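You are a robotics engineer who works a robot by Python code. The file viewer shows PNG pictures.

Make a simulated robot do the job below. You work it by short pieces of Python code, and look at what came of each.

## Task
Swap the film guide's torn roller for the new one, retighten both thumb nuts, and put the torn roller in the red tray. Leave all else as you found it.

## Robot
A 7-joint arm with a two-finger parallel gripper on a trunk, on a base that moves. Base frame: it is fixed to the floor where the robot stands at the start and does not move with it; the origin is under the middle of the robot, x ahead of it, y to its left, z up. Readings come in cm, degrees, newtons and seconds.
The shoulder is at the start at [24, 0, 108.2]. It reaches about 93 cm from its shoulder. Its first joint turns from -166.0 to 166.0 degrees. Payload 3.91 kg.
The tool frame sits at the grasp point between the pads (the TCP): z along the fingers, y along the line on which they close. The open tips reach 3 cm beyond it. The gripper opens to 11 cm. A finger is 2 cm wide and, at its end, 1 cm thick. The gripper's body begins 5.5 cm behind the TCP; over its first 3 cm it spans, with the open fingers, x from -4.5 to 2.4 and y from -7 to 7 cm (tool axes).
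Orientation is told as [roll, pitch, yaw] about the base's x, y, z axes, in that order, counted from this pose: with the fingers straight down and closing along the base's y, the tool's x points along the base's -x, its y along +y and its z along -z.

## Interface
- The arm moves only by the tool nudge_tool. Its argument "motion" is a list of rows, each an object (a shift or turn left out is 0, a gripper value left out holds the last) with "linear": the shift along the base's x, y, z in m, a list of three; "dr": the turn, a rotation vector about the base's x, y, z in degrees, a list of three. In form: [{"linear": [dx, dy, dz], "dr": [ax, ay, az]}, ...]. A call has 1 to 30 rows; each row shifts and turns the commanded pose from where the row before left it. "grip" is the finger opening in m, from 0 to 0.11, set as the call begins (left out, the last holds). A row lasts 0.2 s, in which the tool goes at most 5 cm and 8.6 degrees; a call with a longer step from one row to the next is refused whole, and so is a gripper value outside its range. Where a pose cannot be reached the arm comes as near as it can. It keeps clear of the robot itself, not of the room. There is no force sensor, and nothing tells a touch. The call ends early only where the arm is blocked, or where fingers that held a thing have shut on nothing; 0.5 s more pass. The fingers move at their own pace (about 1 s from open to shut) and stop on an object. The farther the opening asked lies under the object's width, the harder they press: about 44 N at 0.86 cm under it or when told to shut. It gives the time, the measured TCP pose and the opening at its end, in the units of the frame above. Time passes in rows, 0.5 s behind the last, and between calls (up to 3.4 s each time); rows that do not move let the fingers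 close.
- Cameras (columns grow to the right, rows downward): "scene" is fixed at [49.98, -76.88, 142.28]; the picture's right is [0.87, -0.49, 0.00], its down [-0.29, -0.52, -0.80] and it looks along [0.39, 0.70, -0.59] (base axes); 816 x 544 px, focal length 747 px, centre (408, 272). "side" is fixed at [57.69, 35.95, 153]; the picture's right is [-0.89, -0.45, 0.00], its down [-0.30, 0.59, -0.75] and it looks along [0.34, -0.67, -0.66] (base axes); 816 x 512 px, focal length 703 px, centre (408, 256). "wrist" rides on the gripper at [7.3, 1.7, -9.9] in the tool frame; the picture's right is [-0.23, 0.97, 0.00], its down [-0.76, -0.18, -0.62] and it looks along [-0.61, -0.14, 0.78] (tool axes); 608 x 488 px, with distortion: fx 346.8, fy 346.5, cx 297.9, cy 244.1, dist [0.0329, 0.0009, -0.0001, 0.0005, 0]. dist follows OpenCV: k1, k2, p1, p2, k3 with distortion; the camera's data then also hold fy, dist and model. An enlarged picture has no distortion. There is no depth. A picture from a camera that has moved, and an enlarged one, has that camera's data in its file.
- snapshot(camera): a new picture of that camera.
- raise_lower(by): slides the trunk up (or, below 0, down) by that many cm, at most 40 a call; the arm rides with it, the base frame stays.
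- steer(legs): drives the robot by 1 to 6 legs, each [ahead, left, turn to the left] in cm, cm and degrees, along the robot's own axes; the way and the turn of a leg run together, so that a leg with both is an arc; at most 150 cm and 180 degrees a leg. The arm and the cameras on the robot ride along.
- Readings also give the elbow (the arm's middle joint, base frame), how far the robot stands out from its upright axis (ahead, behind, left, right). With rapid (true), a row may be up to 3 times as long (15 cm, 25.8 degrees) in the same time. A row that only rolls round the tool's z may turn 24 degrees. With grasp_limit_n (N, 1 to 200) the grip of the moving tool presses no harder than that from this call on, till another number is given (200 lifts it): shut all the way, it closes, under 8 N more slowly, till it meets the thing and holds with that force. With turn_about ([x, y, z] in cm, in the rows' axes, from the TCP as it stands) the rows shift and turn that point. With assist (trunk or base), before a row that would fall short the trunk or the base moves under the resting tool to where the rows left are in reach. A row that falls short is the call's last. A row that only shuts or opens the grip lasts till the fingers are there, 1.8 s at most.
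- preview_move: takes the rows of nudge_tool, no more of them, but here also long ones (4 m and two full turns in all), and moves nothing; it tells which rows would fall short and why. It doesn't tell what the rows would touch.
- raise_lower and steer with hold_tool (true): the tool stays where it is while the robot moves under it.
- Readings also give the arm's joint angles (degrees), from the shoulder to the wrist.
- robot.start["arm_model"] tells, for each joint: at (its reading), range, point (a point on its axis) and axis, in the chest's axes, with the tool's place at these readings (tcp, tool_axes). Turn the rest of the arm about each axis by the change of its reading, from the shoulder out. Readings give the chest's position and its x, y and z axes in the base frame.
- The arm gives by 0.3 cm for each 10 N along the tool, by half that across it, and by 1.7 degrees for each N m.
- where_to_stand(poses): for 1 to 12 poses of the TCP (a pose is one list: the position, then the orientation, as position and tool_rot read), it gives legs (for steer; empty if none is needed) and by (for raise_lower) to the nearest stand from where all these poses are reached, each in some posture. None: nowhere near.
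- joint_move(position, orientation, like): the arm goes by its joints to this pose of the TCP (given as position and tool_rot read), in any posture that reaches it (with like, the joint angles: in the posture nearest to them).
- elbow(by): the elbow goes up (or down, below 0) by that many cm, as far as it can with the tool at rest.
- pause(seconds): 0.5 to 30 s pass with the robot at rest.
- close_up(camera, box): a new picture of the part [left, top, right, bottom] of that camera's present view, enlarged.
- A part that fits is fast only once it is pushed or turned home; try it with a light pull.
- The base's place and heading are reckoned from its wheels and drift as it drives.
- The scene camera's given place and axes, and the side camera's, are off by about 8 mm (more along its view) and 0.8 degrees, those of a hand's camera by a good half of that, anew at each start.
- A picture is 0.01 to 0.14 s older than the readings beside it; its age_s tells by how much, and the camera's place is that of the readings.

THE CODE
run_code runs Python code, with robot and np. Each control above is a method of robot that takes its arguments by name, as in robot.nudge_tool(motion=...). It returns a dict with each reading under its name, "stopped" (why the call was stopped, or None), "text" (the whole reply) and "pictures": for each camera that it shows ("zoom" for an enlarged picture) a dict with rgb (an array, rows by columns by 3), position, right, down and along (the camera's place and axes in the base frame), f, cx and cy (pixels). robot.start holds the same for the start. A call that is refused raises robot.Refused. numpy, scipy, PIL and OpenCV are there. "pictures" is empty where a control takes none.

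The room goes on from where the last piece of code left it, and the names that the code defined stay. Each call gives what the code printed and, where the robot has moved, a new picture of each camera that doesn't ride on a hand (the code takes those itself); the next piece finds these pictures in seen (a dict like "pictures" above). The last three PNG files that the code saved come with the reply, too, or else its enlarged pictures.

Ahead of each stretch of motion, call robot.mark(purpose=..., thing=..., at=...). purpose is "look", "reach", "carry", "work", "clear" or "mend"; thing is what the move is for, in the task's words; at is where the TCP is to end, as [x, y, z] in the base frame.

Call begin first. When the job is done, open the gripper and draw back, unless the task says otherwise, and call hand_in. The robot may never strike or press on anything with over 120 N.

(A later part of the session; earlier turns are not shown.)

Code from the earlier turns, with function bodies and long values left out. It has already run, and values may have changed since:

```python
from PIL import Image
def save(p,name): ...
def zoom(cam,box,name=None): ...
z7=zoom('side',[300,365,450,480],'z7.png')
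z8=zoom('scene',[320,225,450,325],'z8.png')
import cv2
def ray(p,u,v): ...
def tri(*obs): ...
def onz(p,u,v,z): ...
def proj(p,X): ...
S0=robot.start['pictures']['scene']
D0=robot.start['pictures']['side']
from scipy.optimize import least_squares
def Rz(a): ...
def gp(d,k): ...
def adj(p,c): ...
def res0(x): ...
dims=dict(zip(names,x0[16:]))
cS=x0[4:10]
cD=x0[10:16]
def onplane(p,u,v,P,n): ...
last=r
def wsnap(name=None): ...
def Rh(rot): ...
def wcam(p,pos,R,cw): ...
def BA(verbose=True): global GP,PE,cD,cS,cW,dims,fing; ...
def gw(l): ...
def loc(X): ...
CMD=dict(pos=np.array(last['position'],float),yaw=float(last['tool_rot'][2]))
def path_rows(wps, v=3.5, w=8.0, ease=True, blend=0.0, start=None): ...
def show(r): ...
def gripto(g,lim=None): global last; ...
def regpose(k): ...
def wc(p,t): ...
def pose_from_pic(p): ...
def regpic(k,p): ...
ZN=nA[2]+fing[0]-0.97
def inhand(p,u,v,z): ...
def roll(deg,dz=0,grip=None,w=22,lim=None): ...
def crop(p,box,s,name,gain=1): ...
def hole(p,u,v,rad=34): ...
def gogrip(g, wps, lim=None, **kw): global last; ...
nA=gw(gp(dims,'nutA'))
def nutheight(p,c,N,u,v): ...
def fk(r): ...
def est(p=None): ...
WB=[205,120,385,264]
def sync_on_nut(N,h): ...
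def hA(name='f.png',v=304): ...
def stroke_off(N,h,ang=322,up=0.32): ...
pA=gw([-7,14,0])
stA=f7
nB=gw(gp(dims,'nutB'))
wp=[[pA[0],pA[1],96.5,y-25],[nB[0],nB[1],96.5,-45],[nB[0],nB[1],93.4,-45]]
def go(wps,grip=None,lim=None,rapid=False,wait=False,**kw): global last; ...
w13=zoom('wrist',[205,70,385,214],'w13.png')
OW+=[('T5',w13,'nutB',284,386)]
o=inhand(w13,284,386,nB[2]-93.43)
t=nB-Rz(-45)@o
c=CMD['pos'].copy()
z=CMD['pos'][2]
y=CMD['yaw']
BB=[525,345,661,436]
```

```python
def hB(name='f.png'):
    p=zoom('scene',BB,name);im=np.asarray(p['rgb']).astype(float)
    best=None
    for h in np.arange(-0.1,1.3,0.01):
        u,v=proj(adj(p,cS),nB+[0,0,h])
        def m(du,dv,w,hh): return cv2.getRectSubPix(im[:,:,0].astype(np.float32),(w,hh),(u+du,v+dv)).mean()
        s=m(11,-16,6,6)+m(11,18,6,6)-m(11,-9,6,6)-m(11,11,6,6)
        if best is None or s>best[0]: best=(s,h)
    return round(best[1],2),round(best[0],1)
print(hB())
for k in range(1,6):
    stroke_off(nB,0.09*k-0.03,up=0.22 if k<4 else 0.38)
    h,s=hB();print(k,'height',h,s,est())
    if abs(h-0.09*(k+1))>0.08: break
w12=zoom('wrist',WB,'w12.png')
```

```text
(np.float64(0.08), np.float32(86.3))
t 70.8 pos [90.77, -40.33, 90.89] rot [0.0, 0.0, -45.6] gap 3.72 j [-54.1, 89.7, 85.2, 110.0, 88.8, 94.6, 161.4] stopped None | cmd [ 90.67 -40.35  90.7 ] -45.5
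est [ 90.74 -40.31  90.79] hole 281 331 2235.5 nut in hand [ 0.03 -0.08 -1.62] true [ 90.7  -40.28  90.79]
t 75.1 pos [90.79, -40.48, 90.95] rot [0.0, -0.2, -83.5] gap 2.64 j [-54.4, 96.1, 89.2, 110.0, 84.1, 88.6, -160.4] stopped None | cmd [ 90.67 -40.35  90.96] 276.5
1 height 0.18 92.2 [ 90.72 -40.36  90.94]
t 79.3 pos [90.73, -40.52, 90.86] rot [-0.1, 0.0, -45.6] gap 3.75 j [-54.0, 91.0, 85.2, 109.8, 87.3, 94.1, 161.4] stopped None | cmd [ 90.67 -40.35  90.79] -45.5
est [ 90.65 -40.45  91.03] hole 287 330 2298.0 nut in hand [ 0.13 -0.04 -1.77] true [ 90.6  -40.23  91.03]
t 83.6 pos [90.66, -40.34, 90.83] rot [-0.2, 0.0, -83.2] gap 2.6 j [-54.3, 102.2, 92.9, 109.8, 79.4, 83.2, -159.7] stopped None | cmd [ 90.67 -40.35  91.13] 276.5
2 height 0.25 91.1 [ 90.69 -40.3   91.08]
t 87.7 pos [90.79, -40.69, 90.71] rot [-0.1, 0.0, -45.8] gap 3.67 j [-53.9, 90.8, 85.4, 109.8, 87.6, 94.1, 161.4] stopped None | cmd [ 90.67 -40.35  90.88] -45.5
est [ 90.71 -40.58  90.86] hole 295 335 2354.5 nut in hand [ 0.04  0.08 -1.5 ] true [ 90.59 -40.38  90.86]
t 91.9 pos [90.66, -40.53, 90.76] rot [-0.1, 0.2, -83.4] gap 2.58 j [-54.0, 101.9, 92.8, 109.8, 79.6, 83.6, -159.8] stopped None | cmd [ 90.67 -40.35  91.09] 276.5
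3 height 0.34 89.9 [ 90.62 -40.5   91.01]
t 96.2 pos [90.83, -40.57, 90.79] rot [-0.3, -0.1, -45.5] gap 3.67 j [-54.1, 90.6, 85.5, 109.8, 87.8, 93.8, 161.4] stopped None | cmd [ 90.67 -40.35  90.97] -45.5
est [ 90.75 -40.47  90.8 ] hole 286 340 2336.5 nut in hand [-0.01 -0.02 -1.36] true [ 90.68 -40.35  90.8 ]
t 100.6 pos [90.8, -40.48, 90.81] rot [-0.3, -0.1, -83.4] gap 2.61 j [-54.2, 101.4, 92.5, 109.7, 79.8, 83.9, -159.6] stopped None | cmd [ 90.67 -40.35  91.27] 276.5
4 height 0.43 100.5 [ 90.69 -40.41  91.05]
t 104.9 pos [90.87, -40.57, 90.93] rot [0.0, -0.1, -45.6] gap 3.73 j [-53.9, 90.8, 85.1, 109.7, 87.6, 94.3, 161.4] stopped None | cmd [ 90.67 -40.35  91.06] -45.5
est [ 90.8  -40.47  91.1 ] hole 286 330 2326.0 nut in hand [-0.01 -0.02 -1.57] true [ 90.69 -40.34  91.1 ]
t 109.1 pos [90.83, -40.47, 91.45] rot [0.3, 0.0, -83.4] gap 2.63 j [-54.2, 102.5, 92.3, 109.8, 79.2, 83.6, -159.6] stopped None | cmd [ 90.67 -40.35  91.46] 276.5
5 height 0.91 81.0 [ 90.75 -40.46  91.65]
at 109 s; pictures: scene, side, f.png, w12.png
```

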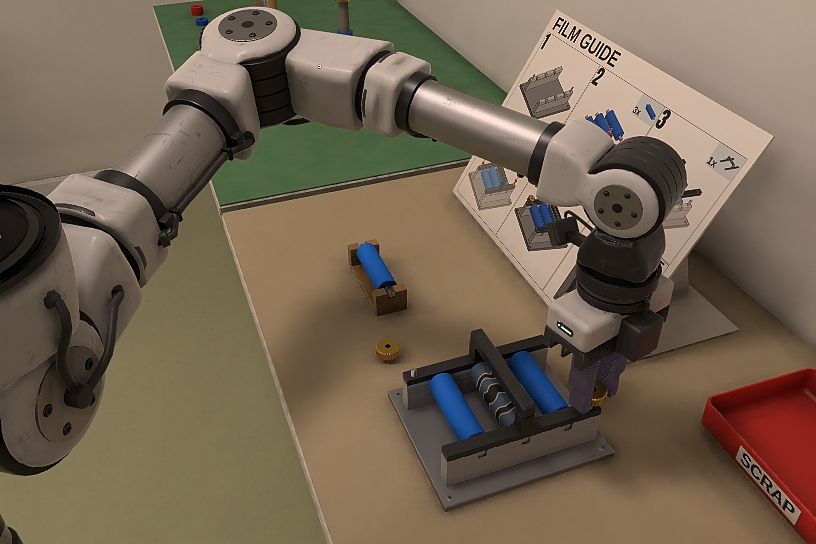

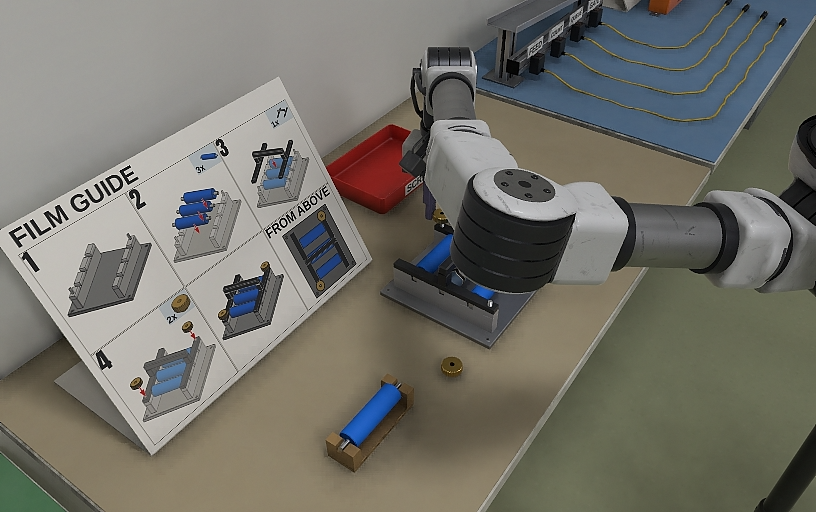

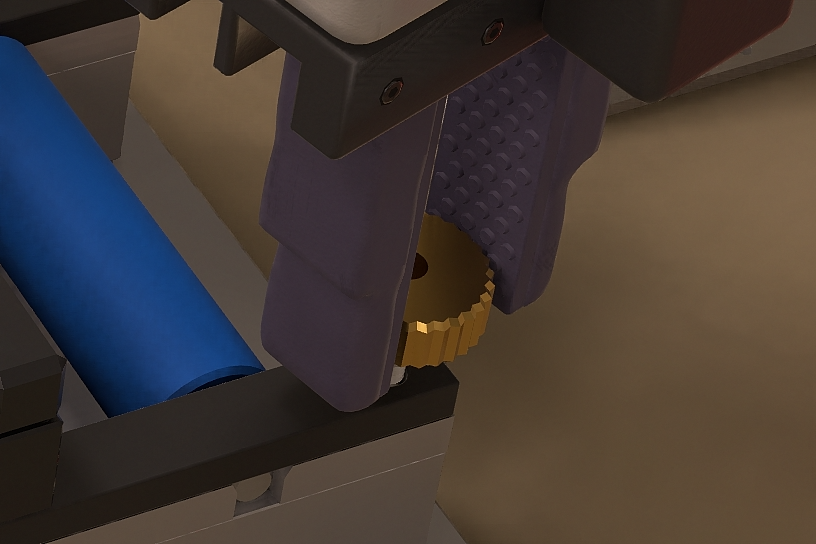

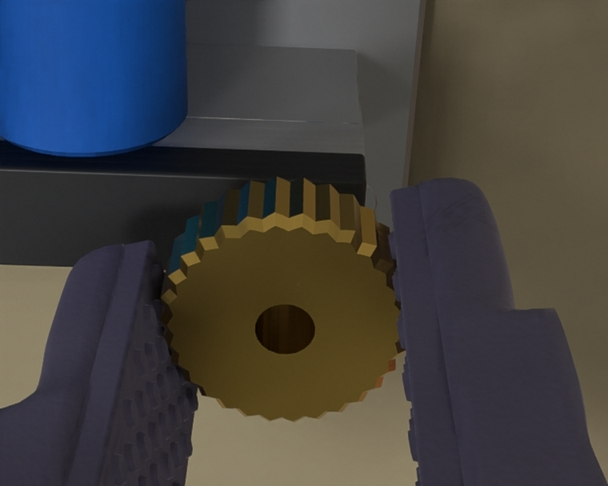

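```python
pB=gw([12,-11.5,0]);YG=270+GP[3]
robot.mark(purpose='carry',thing='far thumb nut',at=[pB[0],pB[1],85.4])
y=CMD['yaw']
go([[nB[0],nB[1],94.3,y],[pB[0],pB[1],93,YG],[pB[0],pB[1],86,YG]],blend=2,v=3)
print(est())
go([[pB[0],pB[1],85.28,YG]],v=0.5)
print(est())
robot.mark(purpose='clear',thing='far thumb nut',at=[pB[0],pB[1],90])
gripto(4.2)
u,v=proj(adj(S0,cS),[pB[0],pB[1],83.93]);print(u,v)
f7=zoom('scene',[int(u)-68,int(v)-50,int(u)+68,int(v)+41],'f7.png');w12=zoom('wrist',WB,'w12.png');eB=est(w12)
h=hole(w12,286,330,58);o=inhand(w12,h[0],h[1],83.93-eB[2]);tB=eB+Rz(YG)@o;print(h,o,tB)
```

```text
t 111.0 pos [94.75, -47.47, 85.79] rot [0.1, 0.1, -98.4] gap 2.63 j [-40.7, 97.4, 98.2, 98.2, 83.8, 81.0, -146.3] stopped None | cmd [ 94.49 -47.32  86.  ] 261.4
[ 94.7  -47.39  86.06]
t 111.9 pos [94.79, -47.48, 85.33] rot [0.1, 0.1, -98.4] gap 2.63 j [-40.6, 97.0, 98.6, 98.2, 84.2, 80.6, -146.4] stopped None | cmd [ 94.49 -47.32  85.28] 261.4
[ 94.67 -47.41  85.54]
t 112.9 pos [94.73, -47.48, 85.05] rot [0.0, 0.0, -98.4] gap 4.24 j [-40.7, 96.9, 98.8, 98.2, 84.3, 80.5, -146.4] stopped None | cmd [ 94.49 -47.32  85.28] 261.4
662.912533004831 465.55252387792734
(285.23251511917465, 336.72202063322663, 2342.5) [-0.01 -0.02 -1.44] [ 94.66 -47.33  83.93]
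at 113 s; pictures: scene, side, f7.png, w12.png
```

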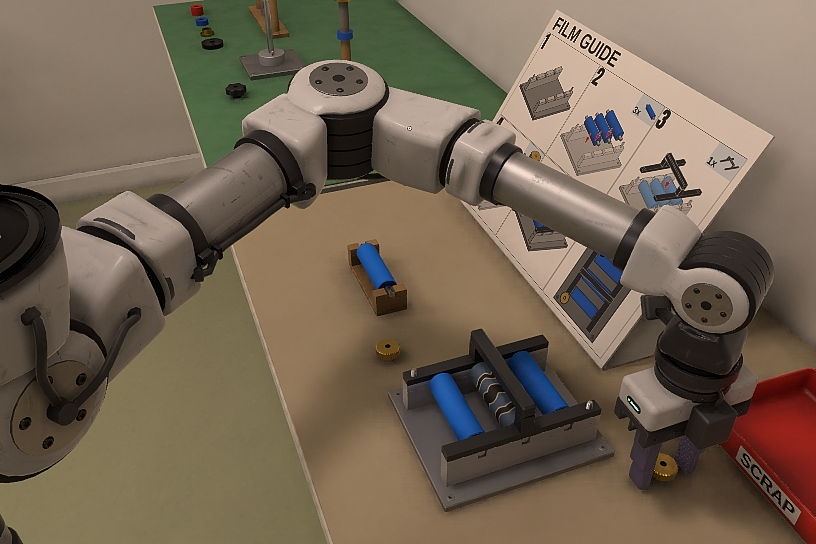

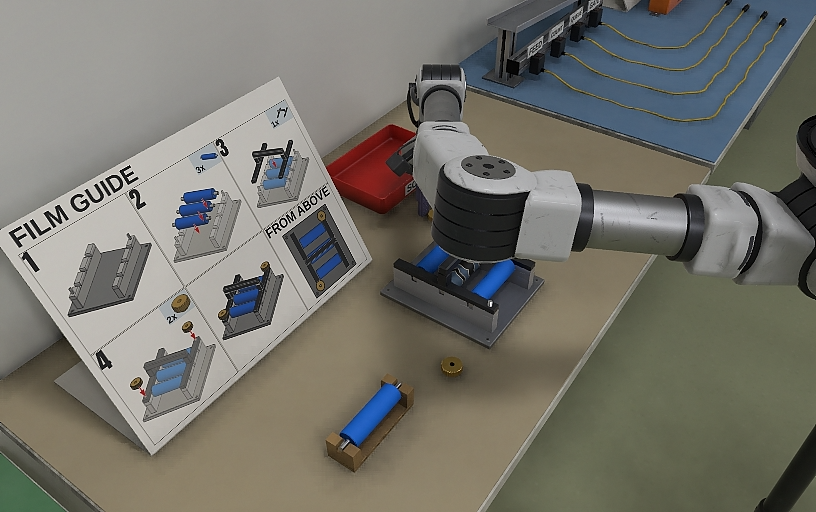

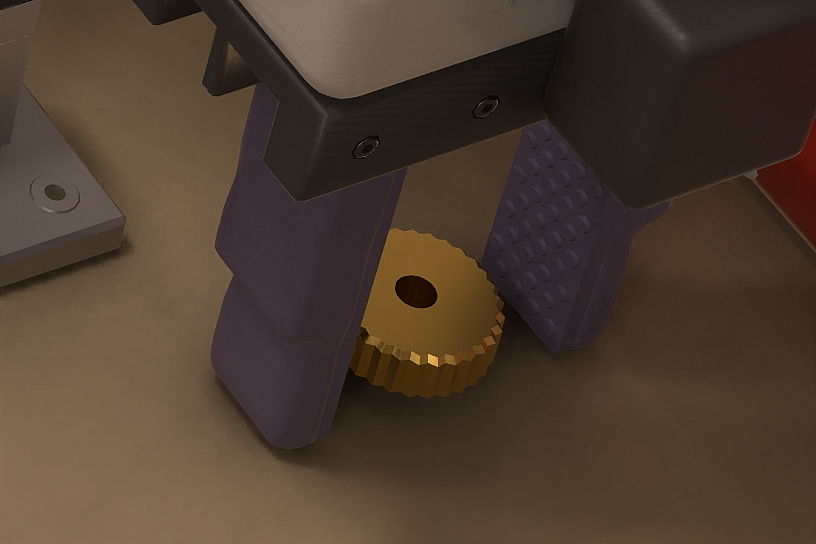

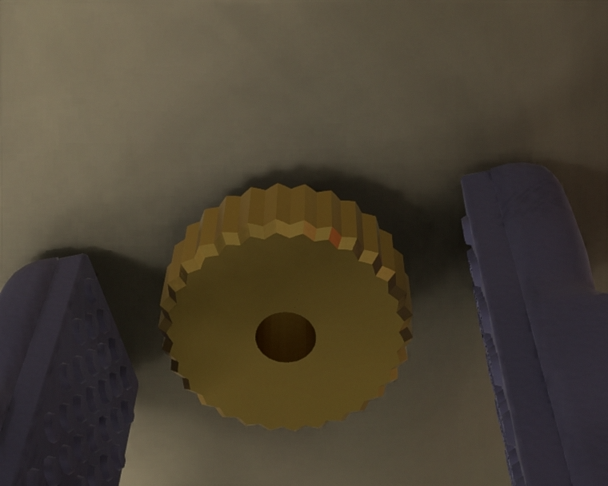

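```python
print('tB by scene',onz(adj(f7,cS),416,291,83.93))
stB=zoom('scene',BB,'stB.png')
CMD['pos']+=[0.1,-0.05,0.05]
C=gw([0,0,0]);ZF=91.35
robot.mark(purpose='reach',thing='film guide frame',at=[C[0],C[1],ZF])
p=CMD['pos']
go([[p[0],p[1],96,YG],[C[0],C[1],96,YG],[C[0],C[1],93.8,YG]],blend=2.5,v=3.5)
W4=wsnap('W4.png');print(est(W4));regpic('T6',W4)
```

```text
tB by scene [ 94.69 -47.17  83.93]
t 115.4 pos [84.37, -34.3, 93.67] rot [0.1, 0.0, -98.4] gap 4.24 j [-69.1, 104.7, 87.1, 122.8, 76.1, 84.5, -143.2] stopped None | cmd [ 84.34 -34.15  93.8 ] 261.4
[ 84.38 -34.22  93.92]
T6 {'pos': array([ 84.4 , -34.12,  93.65]), 'rot': array([  0.07,  -0.02, -98.42]), 'gap': 4.24}
at 115 s; pictures: scene, side, stB.png, W4.png
```

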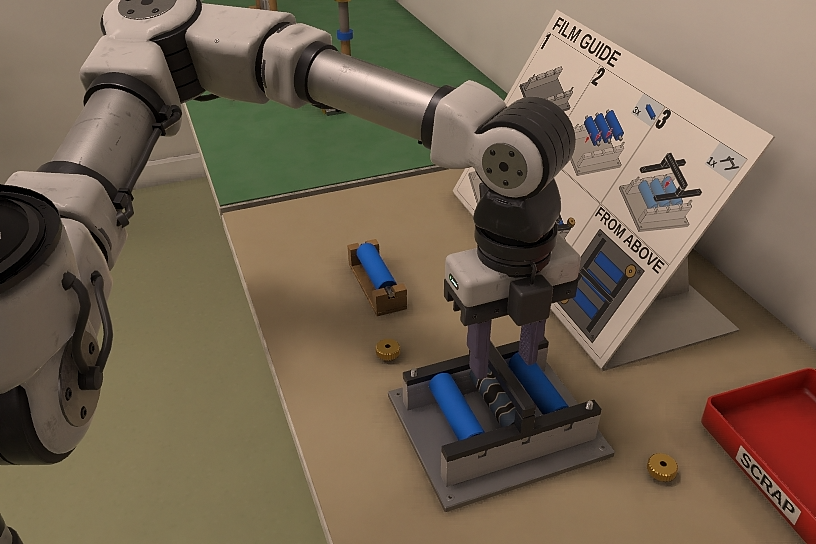

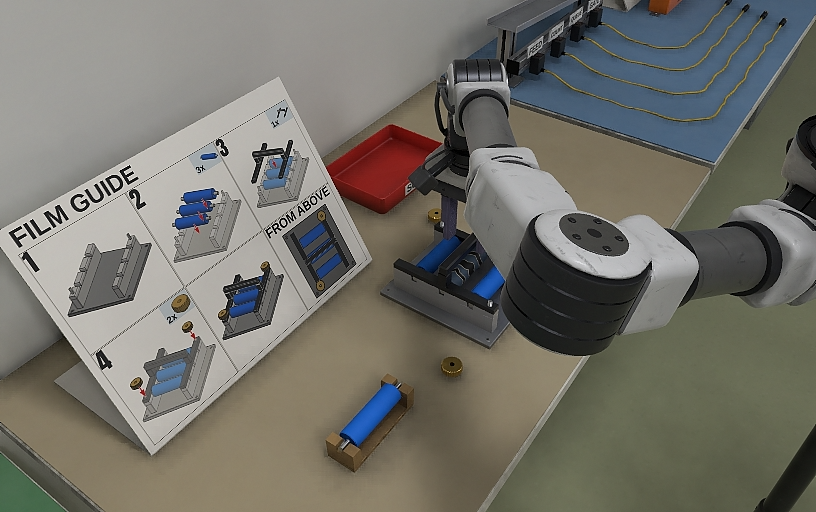

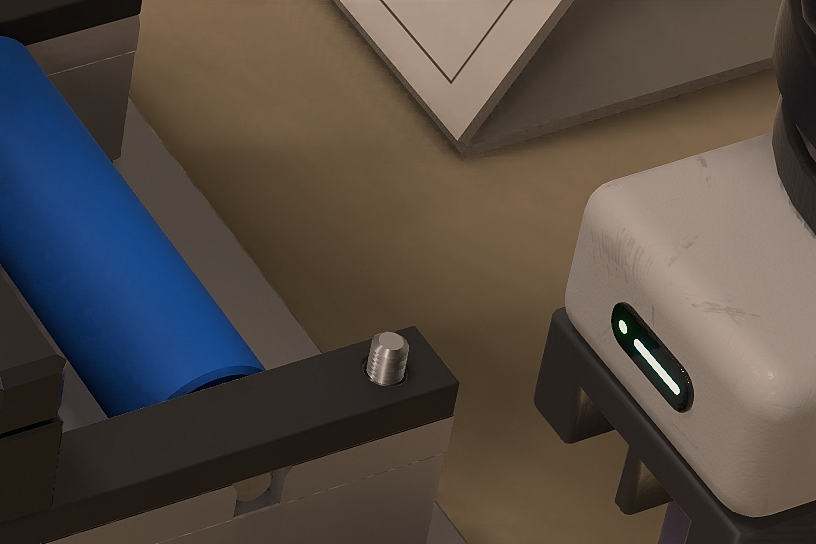

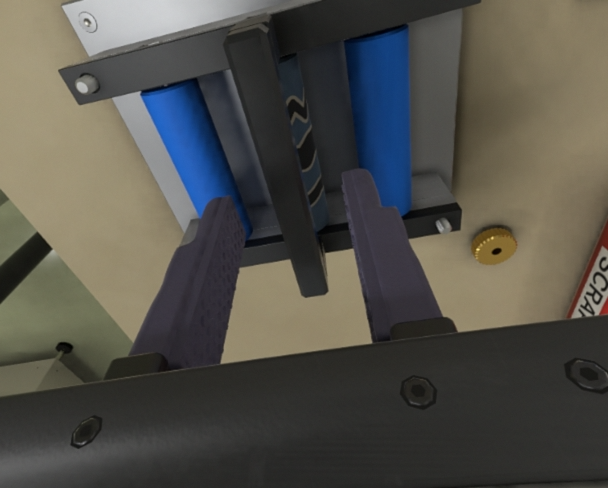

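```python
w14=zoom('wrist',[35,10,155,106],'w14.png');w15=zoom('wrist',[405,180,525,276],'w15.png')
HS=0.69
sA=nA+[0,0,dims['hr']-dims['hn']+HS];sB=nB+[0,0,dims['hr']-dims['hn']+HS]
print(proj(wc(w14,'T6'),sA),proj(wc(w14,'T6'),gw(gp(dims,'sNP'))),proj(wc(w15,'T6'),sB),proj(wc(w15,'T6'),gw(gp(dims,'rFMo'))),proj(adj(stB,cS),sB),proj(adj(stA,cS),sA))
```

```text
[238.21 409.39] [271.85  83.89] [218.72 270.18] [288.15 266.46] [392.32 340.07] [476.78 391.59]
at 115 s; pictures: w14.png, w15.png
```

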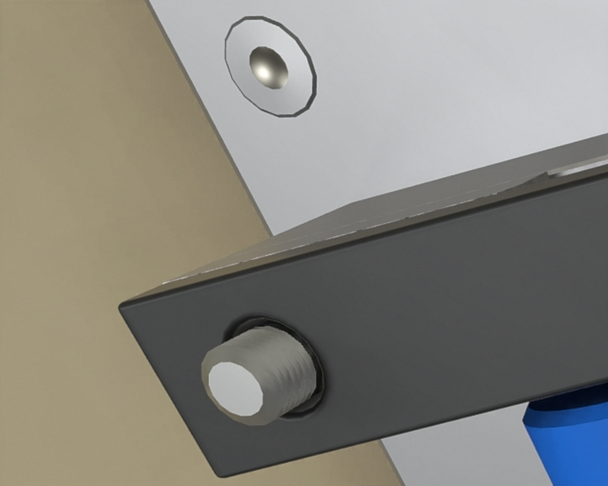

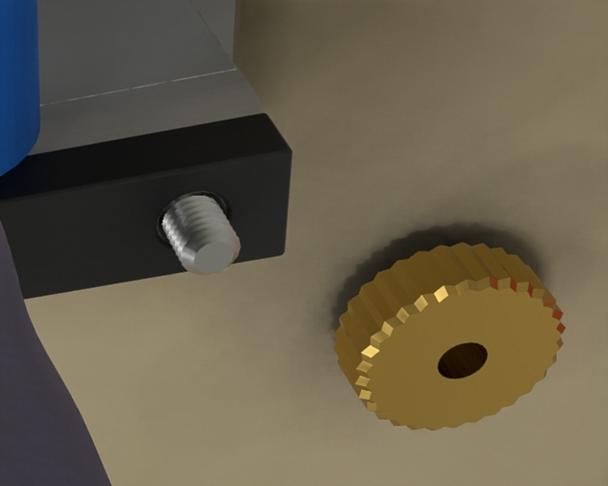

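```python
def pnp(obs,verbose=True):
    e=est(obs[0][0]);rot=0.5*(np.array(last['tool_rot'])+pose_from_pic(obs[0][0])[1])
    def res(x):
        r=[]
        for p,X,u,v in obs: r+=list((proj(wcam(p,x[:3],Rh(x[3:]),cW),X)-[u,v])/1.5)
        return np.r_[r,(x[:3]-e)/0.15,(x[3:]-rot)/0.12]
    s=least_squares(res,np.r_[e,rot])
    if verbose: print('pnp',s.x,'est',e,'res',s.fun)
    return s.x
x=pnp([(w14,sA,235,390),(w14,gw(gp(dims,'sNP')),269,67),(w15,sB,215,257),(w15,gw(gp(dims,'lFMi')),236,69)])
print('tB',onz(wcam(w15,x[:3],Rh(x[3:]),cW),462,360,83.93))
CMD['pos']=x[:3].copy();CMD['yaw']=x[5]+360
go([[C[0],C[1],ZF,YG]],v=1.5,grip=2.6)
gripto(0)
W5=wsnap('W5.png');print(est(W5))
for s_ in(sA,sB): print(proj(wcam(W5,CMD['pos'],Rz(YG),cW),s_))
```

```text
pnp [ 84.39 -34.23  93.75   0.09  -0.02 -98.33] est [ 84.38 -34.22  93.92] res [-0.06 -0.1   0.08  0.33 -0.5   0.14  0.55 -0.48  0.06 -0.07 -1.17  0.04 -0.1   0.69]
tB [ 94.7  -47.22  83.93]
t 116.4 pos [84.38, -34.42, 91.16] rot [0.0, 0.0, -99.0] gap 2.61 j [-68.8, 103.2, 90.2, 123.6, 79.0, 82.6, -143.4] stopped None | cmd [ 84.34 -34.15  91.35] 261.4
t 117.1 pos [84.38, -34.42, 91.17] rot [0.0, 0.0, -98.9] gap 1.36 j [-68.9, 103.2, 90.2, 123.7, 79.1, 82.5, -143.4] stopped None | cmd [ 84.34 -34.15  91.35] 261.4
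[ 84.31 -34.19  91.47]
[ 51.04 108.85]
[465.95 261.34]
at 117 s; pictures: scene, side, W5.png
```

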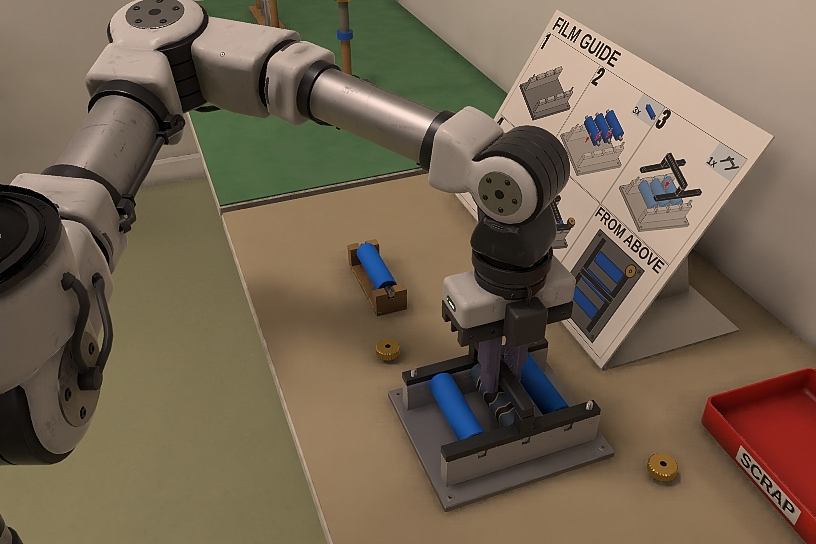

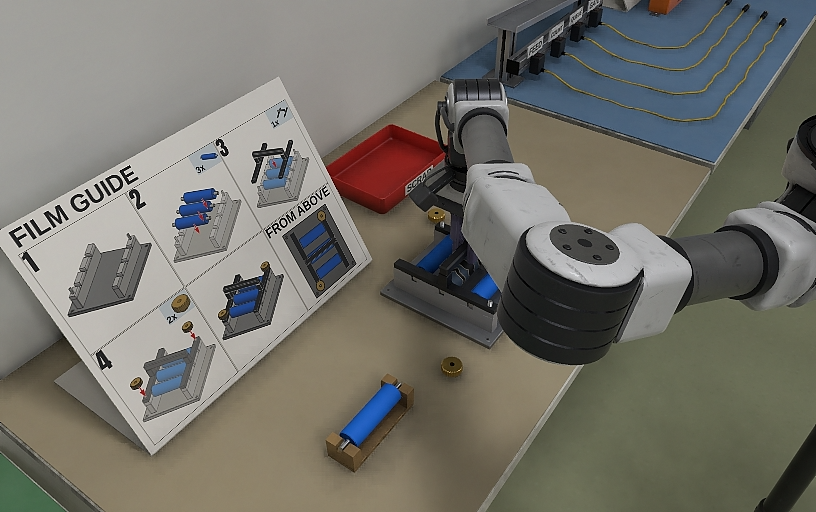

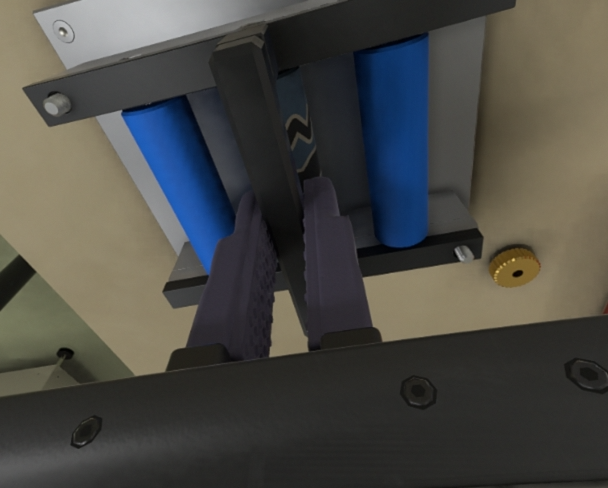

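```python
BA_=[5,10,165,138];BB_=[400,190,520,286];BC_=[140,225,260,321]
refA=zoom('wrist',BA_,'refA.png');refB=zoom('wrist',BB_,'refB.png');refC=zoom('wrist',BC_)
pF=gw([1.5,-21.5,0]);YF=YG-12;zF=ZF-(3.53+0.82)
robot.mark(purpose='carry',thing='film guide frame',at=[pF[0],pF[1],zF])
go([[C[0],C[1],ZF+2.4,YG]],v=0.7)
print(est());W6=wsnap('W6.png')
```

```text
t 118.5 pos [84.39, -34.28, 93.66] rot [0.0, 0.0, -98.9] gap 1.36 j [-69.2, 104.9, 87.2, 123.0, 76.0, 84.2, -142.7] stopped None | cmd [ 84.34 -34.15  93.75] 261.4
[ 84.29 -34.24  93.91]
at 119 s; pictures: scene, side, refA.png, refB.png, W6.png
```

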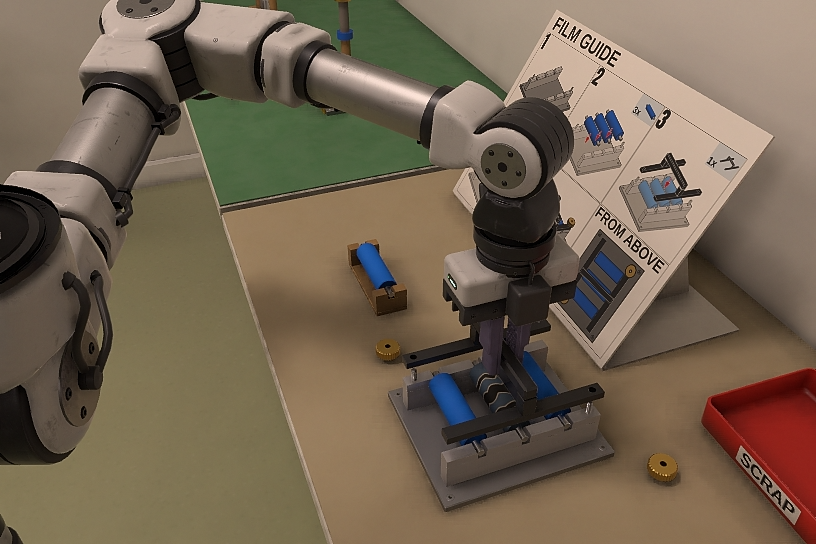

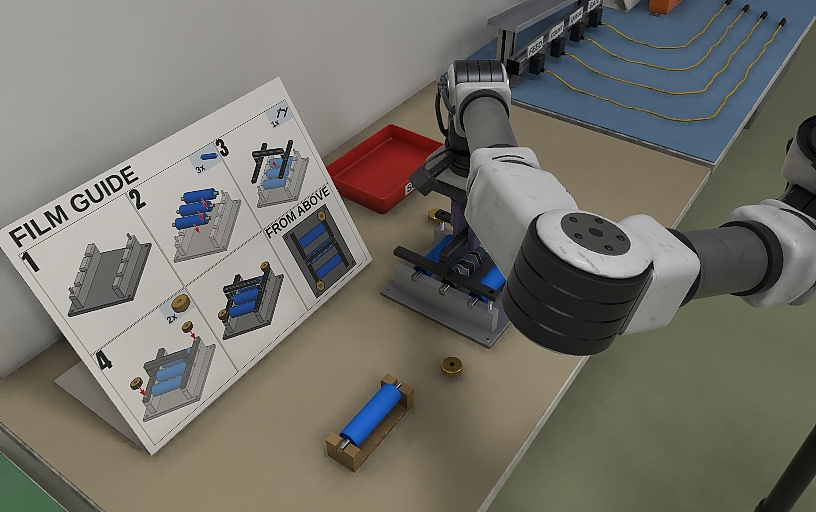

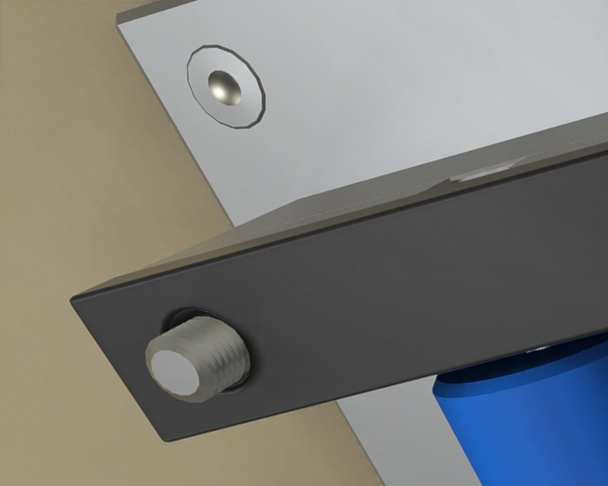

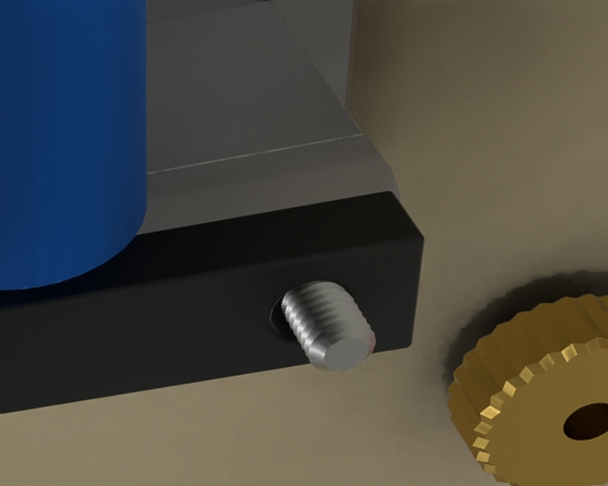

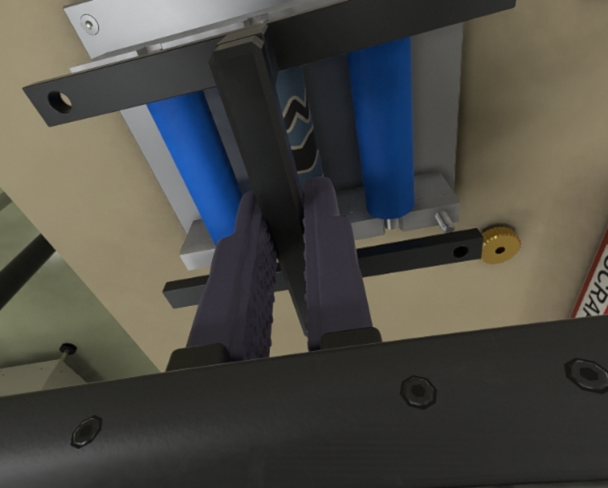

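```python
upA=zoom('wrist',BA_,'upA.png');upB=zoom('wrist',BB_,'upB.png');upC=zoom('wrist',BC_);upS=zoom('scene',BB);upS2=zoom('scene',[345,320,481,411])
upRead=dict(last)
go([[C[0],C[1],ZF+4,YG],[pF[0],pF[1],ZF+3.5,YF],[pF[0],pF[1],zF+0.7,YF]],v=3,blend=2)
go([[pF[0],pF[1],zF-0.08,YF]],v=0.4)
print(est());W7=wsnap('W7.png')
```

```text
t 121.3 pos [82.45, -55.62, 87.66] rot [0.2, 0.1, -111.0] gap 1.36 j [-34.4, 102.3, 97.8, 115.5, 82.3, 77.8, -156.7] stopped None | cmd [ 82.61 -55.64  87.7 ] 249.4
t 122.2 pos [82.66, -55.67, 86.86] rot [0.1, 0.1, -111.1] gap 1.36 j [-34.3, 101.7, 98.7, 115.4, 83.0, 77.2, -156.7] stopped None | cmd [ 82.61 -55.64  86.92] 249.4
[ 82.57 -55.61  86.86]
at 122 s; pictures: scene, side, upA.png, upB.png, W7.png
```

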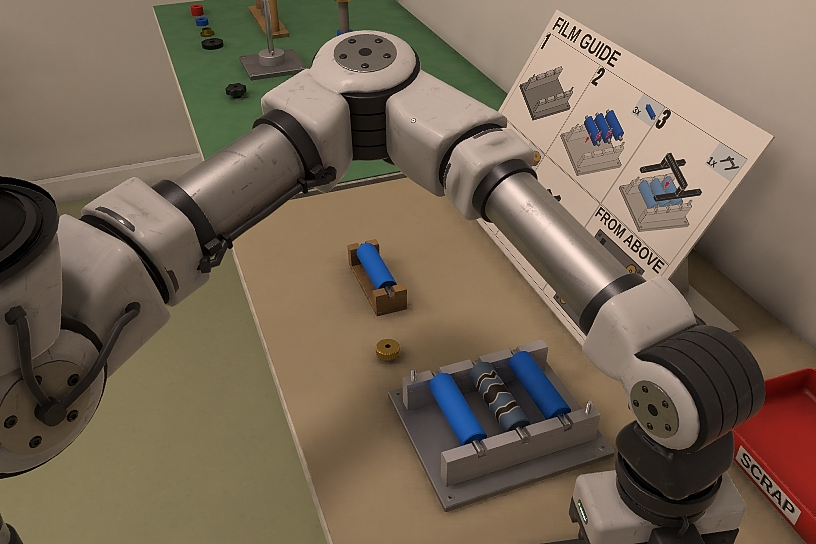

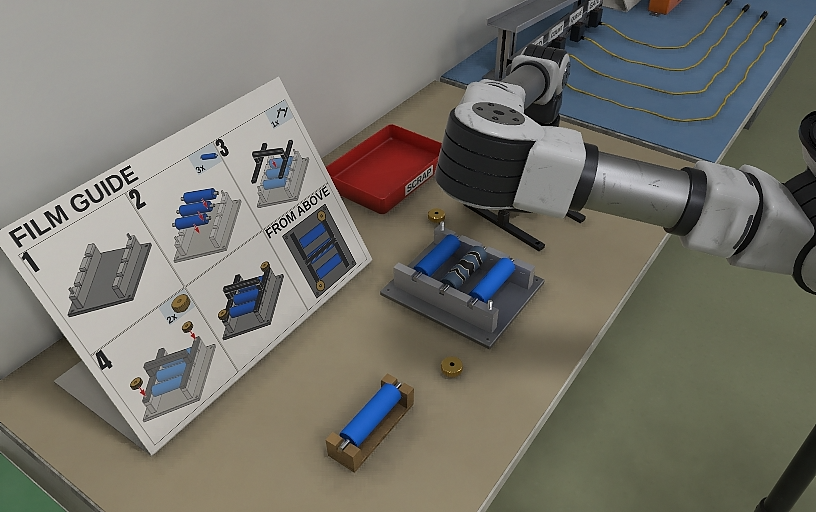

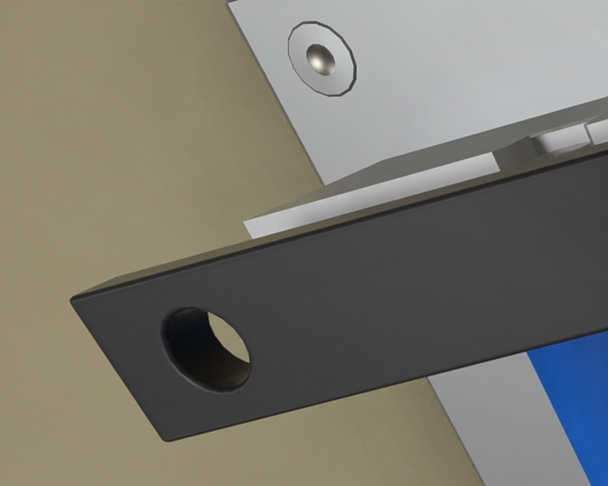

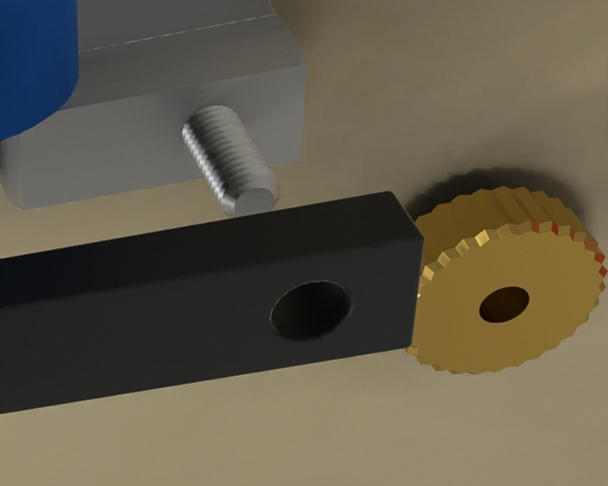

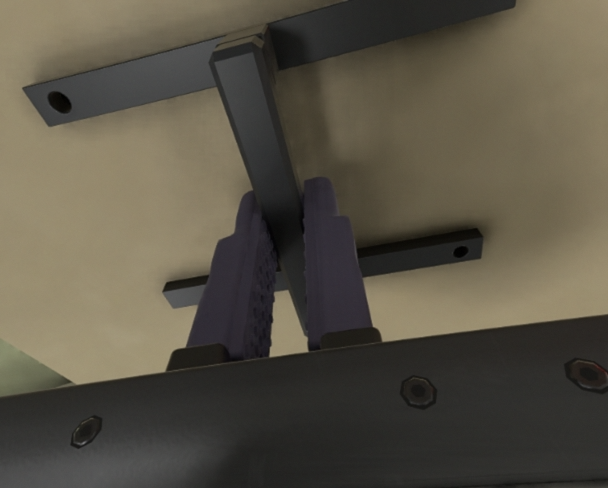

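```python
r1=zoom('scene',[410,335,590,455],'r1.png');r2=zoom('side',[398,225,534,310],'r2.png')
def outline(p,q,cen,ax,rad,half,name=None,im=None,col=(255,255,0)):
    im=np.ascontiguousarray(np.asarray(p['rgb']).astype(np.uint8)).copy() if im is None else im
    ax=np.array(ax,float);e1=np.cross(ax,[0,0,1.]);e1/=np.linalg.norm(e1);e2=np.cross(e1,ax)
    pts=np.array([proj(q,cen+s*half*ax+rad*(np.cos(a)*e1+np.sin(a)*e2)) for s in(-1,1) for a in np.linspace(0,2*np.pi,40)])
    h=cv2.convexHull((pts*16).astype(np.int32));cv2.polylines(im,[h],True,col,1,cv2.LINE_AA,4)
    if name: Image.fromarray(im).save(name)
    return im
def bluemask(p):
    im=np.asarray(p['rgb']).astype(float);return ((im[:,:,2]>im[:,:,0]*1.9+12)&(im[:,:,2]>35)).astype(np.uint8)
def fitroller(views,c0,yaw0):
    data=[]
    for p,q in views:
        m=cv2.morphologyEx(bluemask(p),cv2.MORPH_OPEN,np.ones((9,9),np.uint8));n,lab=cv2.connectedComponents(m);u,v=proj(q,c0).astype(int)
        pts=cv2.findNonZero((lab==lab[v,u]).astype(np.uint8))[:,0,:].astype(float)
        A=np.linspace(0,2*np.pi,72,endpoint=False);N=np.stack([np.cos(A),np.sin(A)],1);data.append((q,N,(pts@N.T).max(0)+0.5))
    def res(x):
        ax=Rz(x[3])@[0,1,0];e1=Rz(x[3])@[1,0,0];r=[]
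        for q,N,s in data:
            pts=np.array([proj(q,x[:3]+sg*x[5]*ax+x[4]*(np.cos(a)*e1+np.sin(a)*np.array([0,0,1]))) for sg in(-1,1) for a in np.linspace(0,2*np.pi,48)])
            r+=list((pts@N.T).max(0)-s)
        return np.array(r)
    s=least_squares(res,np.r_[c0,yaw0,1.4,4.3],loss='cauchy',f_scale=1.5);return s.x,np.median(np.abs(s.fun))
ay=Rz(GP[3])@[0,1,0]
xN,e=fitroller([(z7,adj(z7,cD)),(z8,adj(z8,cS))],gw([-3.99,26.92,1.9]),GP[3]);print('new',xN,loc(xN[:3]),e)
for sx in(-4.57,4.57):
    xx,e=fitroller([(r2,adj(r2,cD)),(r1,adj(r1,cS))],gw([sx,0,3.1]),GP[3]);print(xx,loc(xx[:3]),e)
for p,c,n in((r1,cS,'r1.png'),(r2,cD,'r2.png')):
    im=None
    for sx in(-4.57,0,4.57): im=outline(p,adj(p,c),gw([sx,0,3.1]),ay,1.39,4.3,n,im)
```

```text
new [84.35 -7.03 85.4  -8.32  1.28  4.04] [-4.05 26.82  2.14] 0.44345043968189657
[ 79.76 -33.45  86.48  -8.55   1.3    4.13] [-4.64  0.01  3.22] 0.7805512306050275
[ 88.82 -34.81  86.47  -8.54   1.29   4.15] [4.53 0.02 3.21] 0.8303724253105269
at 122 s; pictures: r1.png, r2.png
```

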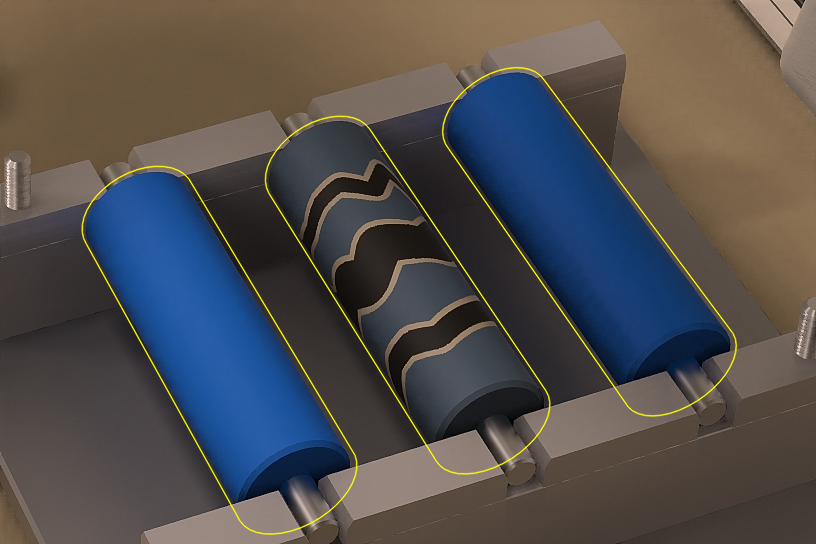

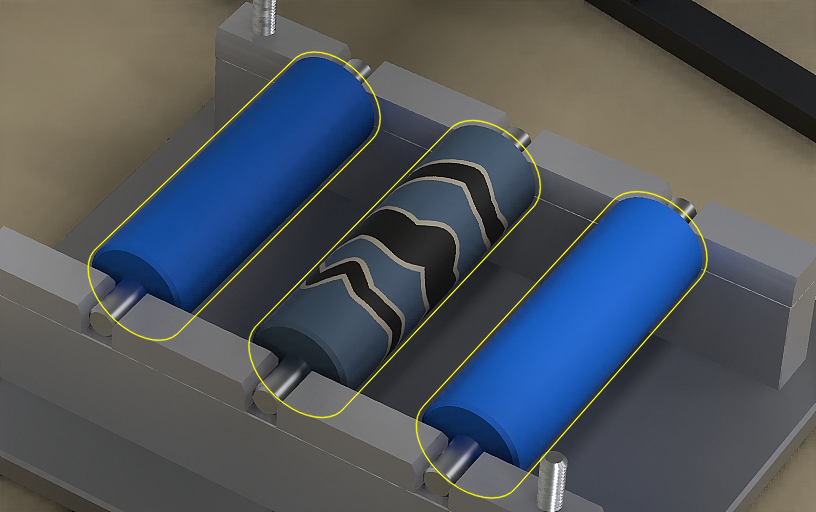

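```python
FPOSE=(CMD['pos'].copy(),CMD['yaw'],est(W7),dict(last))
robot.mark(purpose='clear',thing='film guide frame',at=[pF[0],pF[1],93])
gripto(3.5);W8=wsnap()
ZR=88.0
robot.mark(purpose='reach',thing='torn roller',at=[C[0],C[1],ZR])
CMD['yaw']-=0.25
go([[pF[0],pF[1],94,CMD['yaw']],[C[0],C[1],94,YG],[C[0],C[1],90.8,YG]],v=3.5,blend=2.5)
W9=wsnap('W9.png');print(est(W9))
w14=zoom('wrist',BA_,'w14.png');w15=zoom('wrist',BB_,'w15.png')
```

```text
t 123.0 pos [82.66, -55.67, 86.85] rot [0.1, 0.1, -111.0] gap 3.51 j [-34.3, 101.7, 98.7, 115.3, 83.0, 77.2, -156.7] stopped None | cmd [ 82.61 -55.64  86.92] 249.4
t 125.6 pos [84.27, -34.16, 90.71] rot [0.0, 0.1, -98.7] gap 3.51 j [-68.7, 103.2, 92.1, 123.9, 80.2, 81.0, -143.8] stopped None | cmd [ 84.34 -34.15  90.8 ] 261.4
[ 84.25 -34.09  90.65]
at 126 s; pictures: scene, side, W9.png, w14.png, w15.png
```

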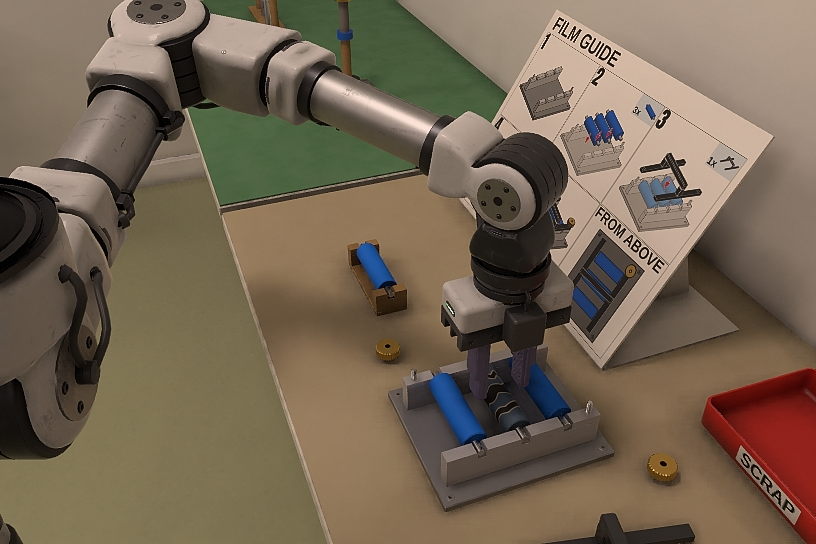

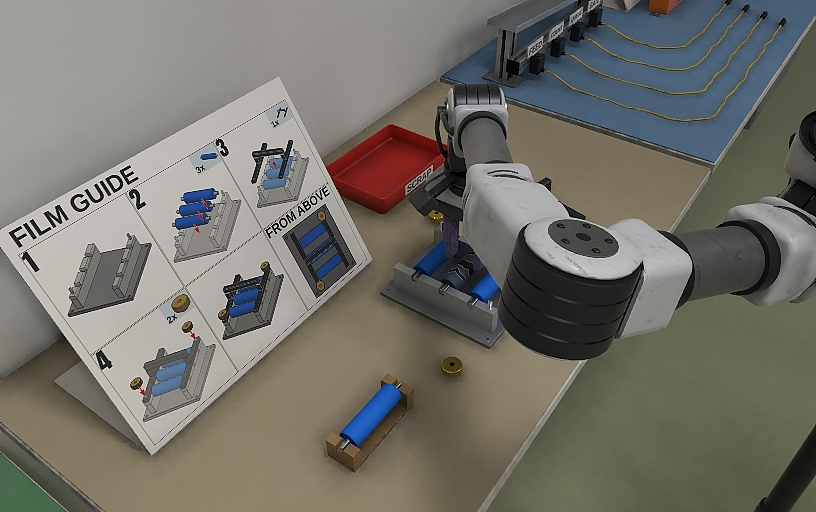

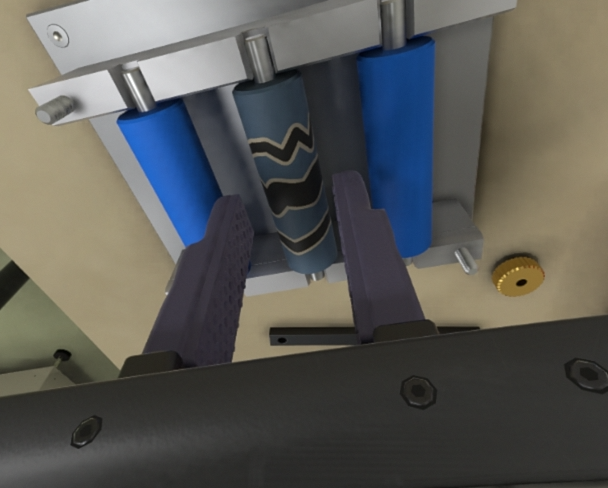

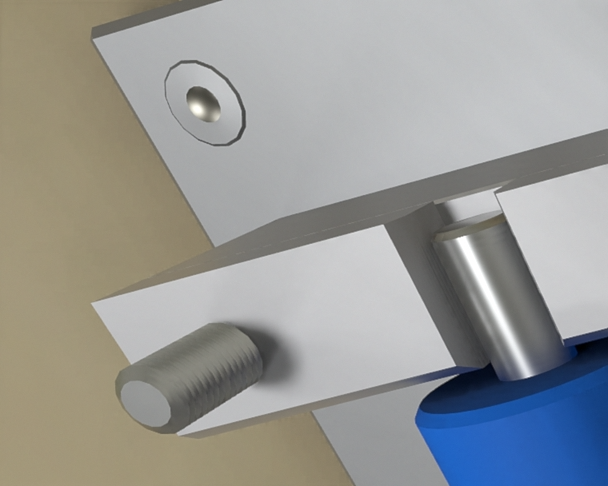

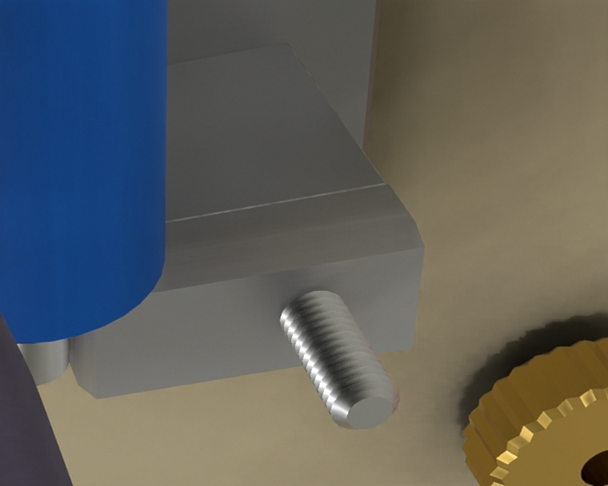

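```python
sNP=gw(gp(dims,'sNP'));lFMi=gw(gp(dims,'lFMi'))
x=pnp([(w14,sA,146,404),(w14,sNP,204,104),(w15,sB,369,412),(w15,lFMi,386,183)])
assert np.linalg.norm(x[:3]-CMD['pos'])<0.4
CMD['pos']=x[:3].copy();CMD['yaw']=x[5]+360
go([[C[0],C[1],ZR,YG]],v=1.2)
gripto(0)
rolRef=wsnap('rolRef.png');print(est(rolRef))
RB1=[170,10,350,154];rolRef1=zoom('wrist',RB1,'rolRef1.png');rolRefS=zoom('scene',[455,370,591,461],'rolRefS.png')
for k,(u,v) in {'tray1':(385,195),'tray2':(450,147),'tray3':(390,124),'tray4':(324,168)}.items(): print(k,onz(adj(D0,cD),u,v,86.2))
print('tray corner',tri((adj(S0,cS),707,398),(adj(D0,cD),385,195)))
```

```text
pnp [ 84.29 -34.08  90.71   0.08   0.11 -98.58] est [ 84.25 -34.09  90.65] res [-0.41  0.19  0.47  0.01  0.52  0.23 -0.49 -0.46  0.23  0.13  0.4  -0.1  -0.05  0.55]
t 126.6 pos [84.52, -34.31, 88.03] rot [0.1, 0.1, -98.6] gap 3.51 j [-67.8, 101.6, 95.5, 123.9, 83.4, 79.1, -144.5] stopped None | cmd [ 84.34 -34.15  88.  ] 261.4
t 127.4 pos [84.49, -34.31, 88.02] rot [-0.1, 0.1, -98.7] gap 2.48 j [-67.8, 101.6, 95.5, 123.9, 83.4, 79.1, -144.4] stopped None | cmd [ 84.34 -34.15  88.  ] 261.4
[ 84.38 -34.2   88.08]
tray1 [102.99 -45.08  86.2 ]
tray2 [ 99.44 -62.88  86.2 ]
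tray3 [112.69 -65.17  86.2 ]
tray4 [115.99 -47.32  86.2 ]
tray corner (array([102.62, -44.55,  86.56]), [0.11, 0.11])
at 127 s; pictures: scene, side, rolRef.png, rolRef1.png, rolRefS.png
```

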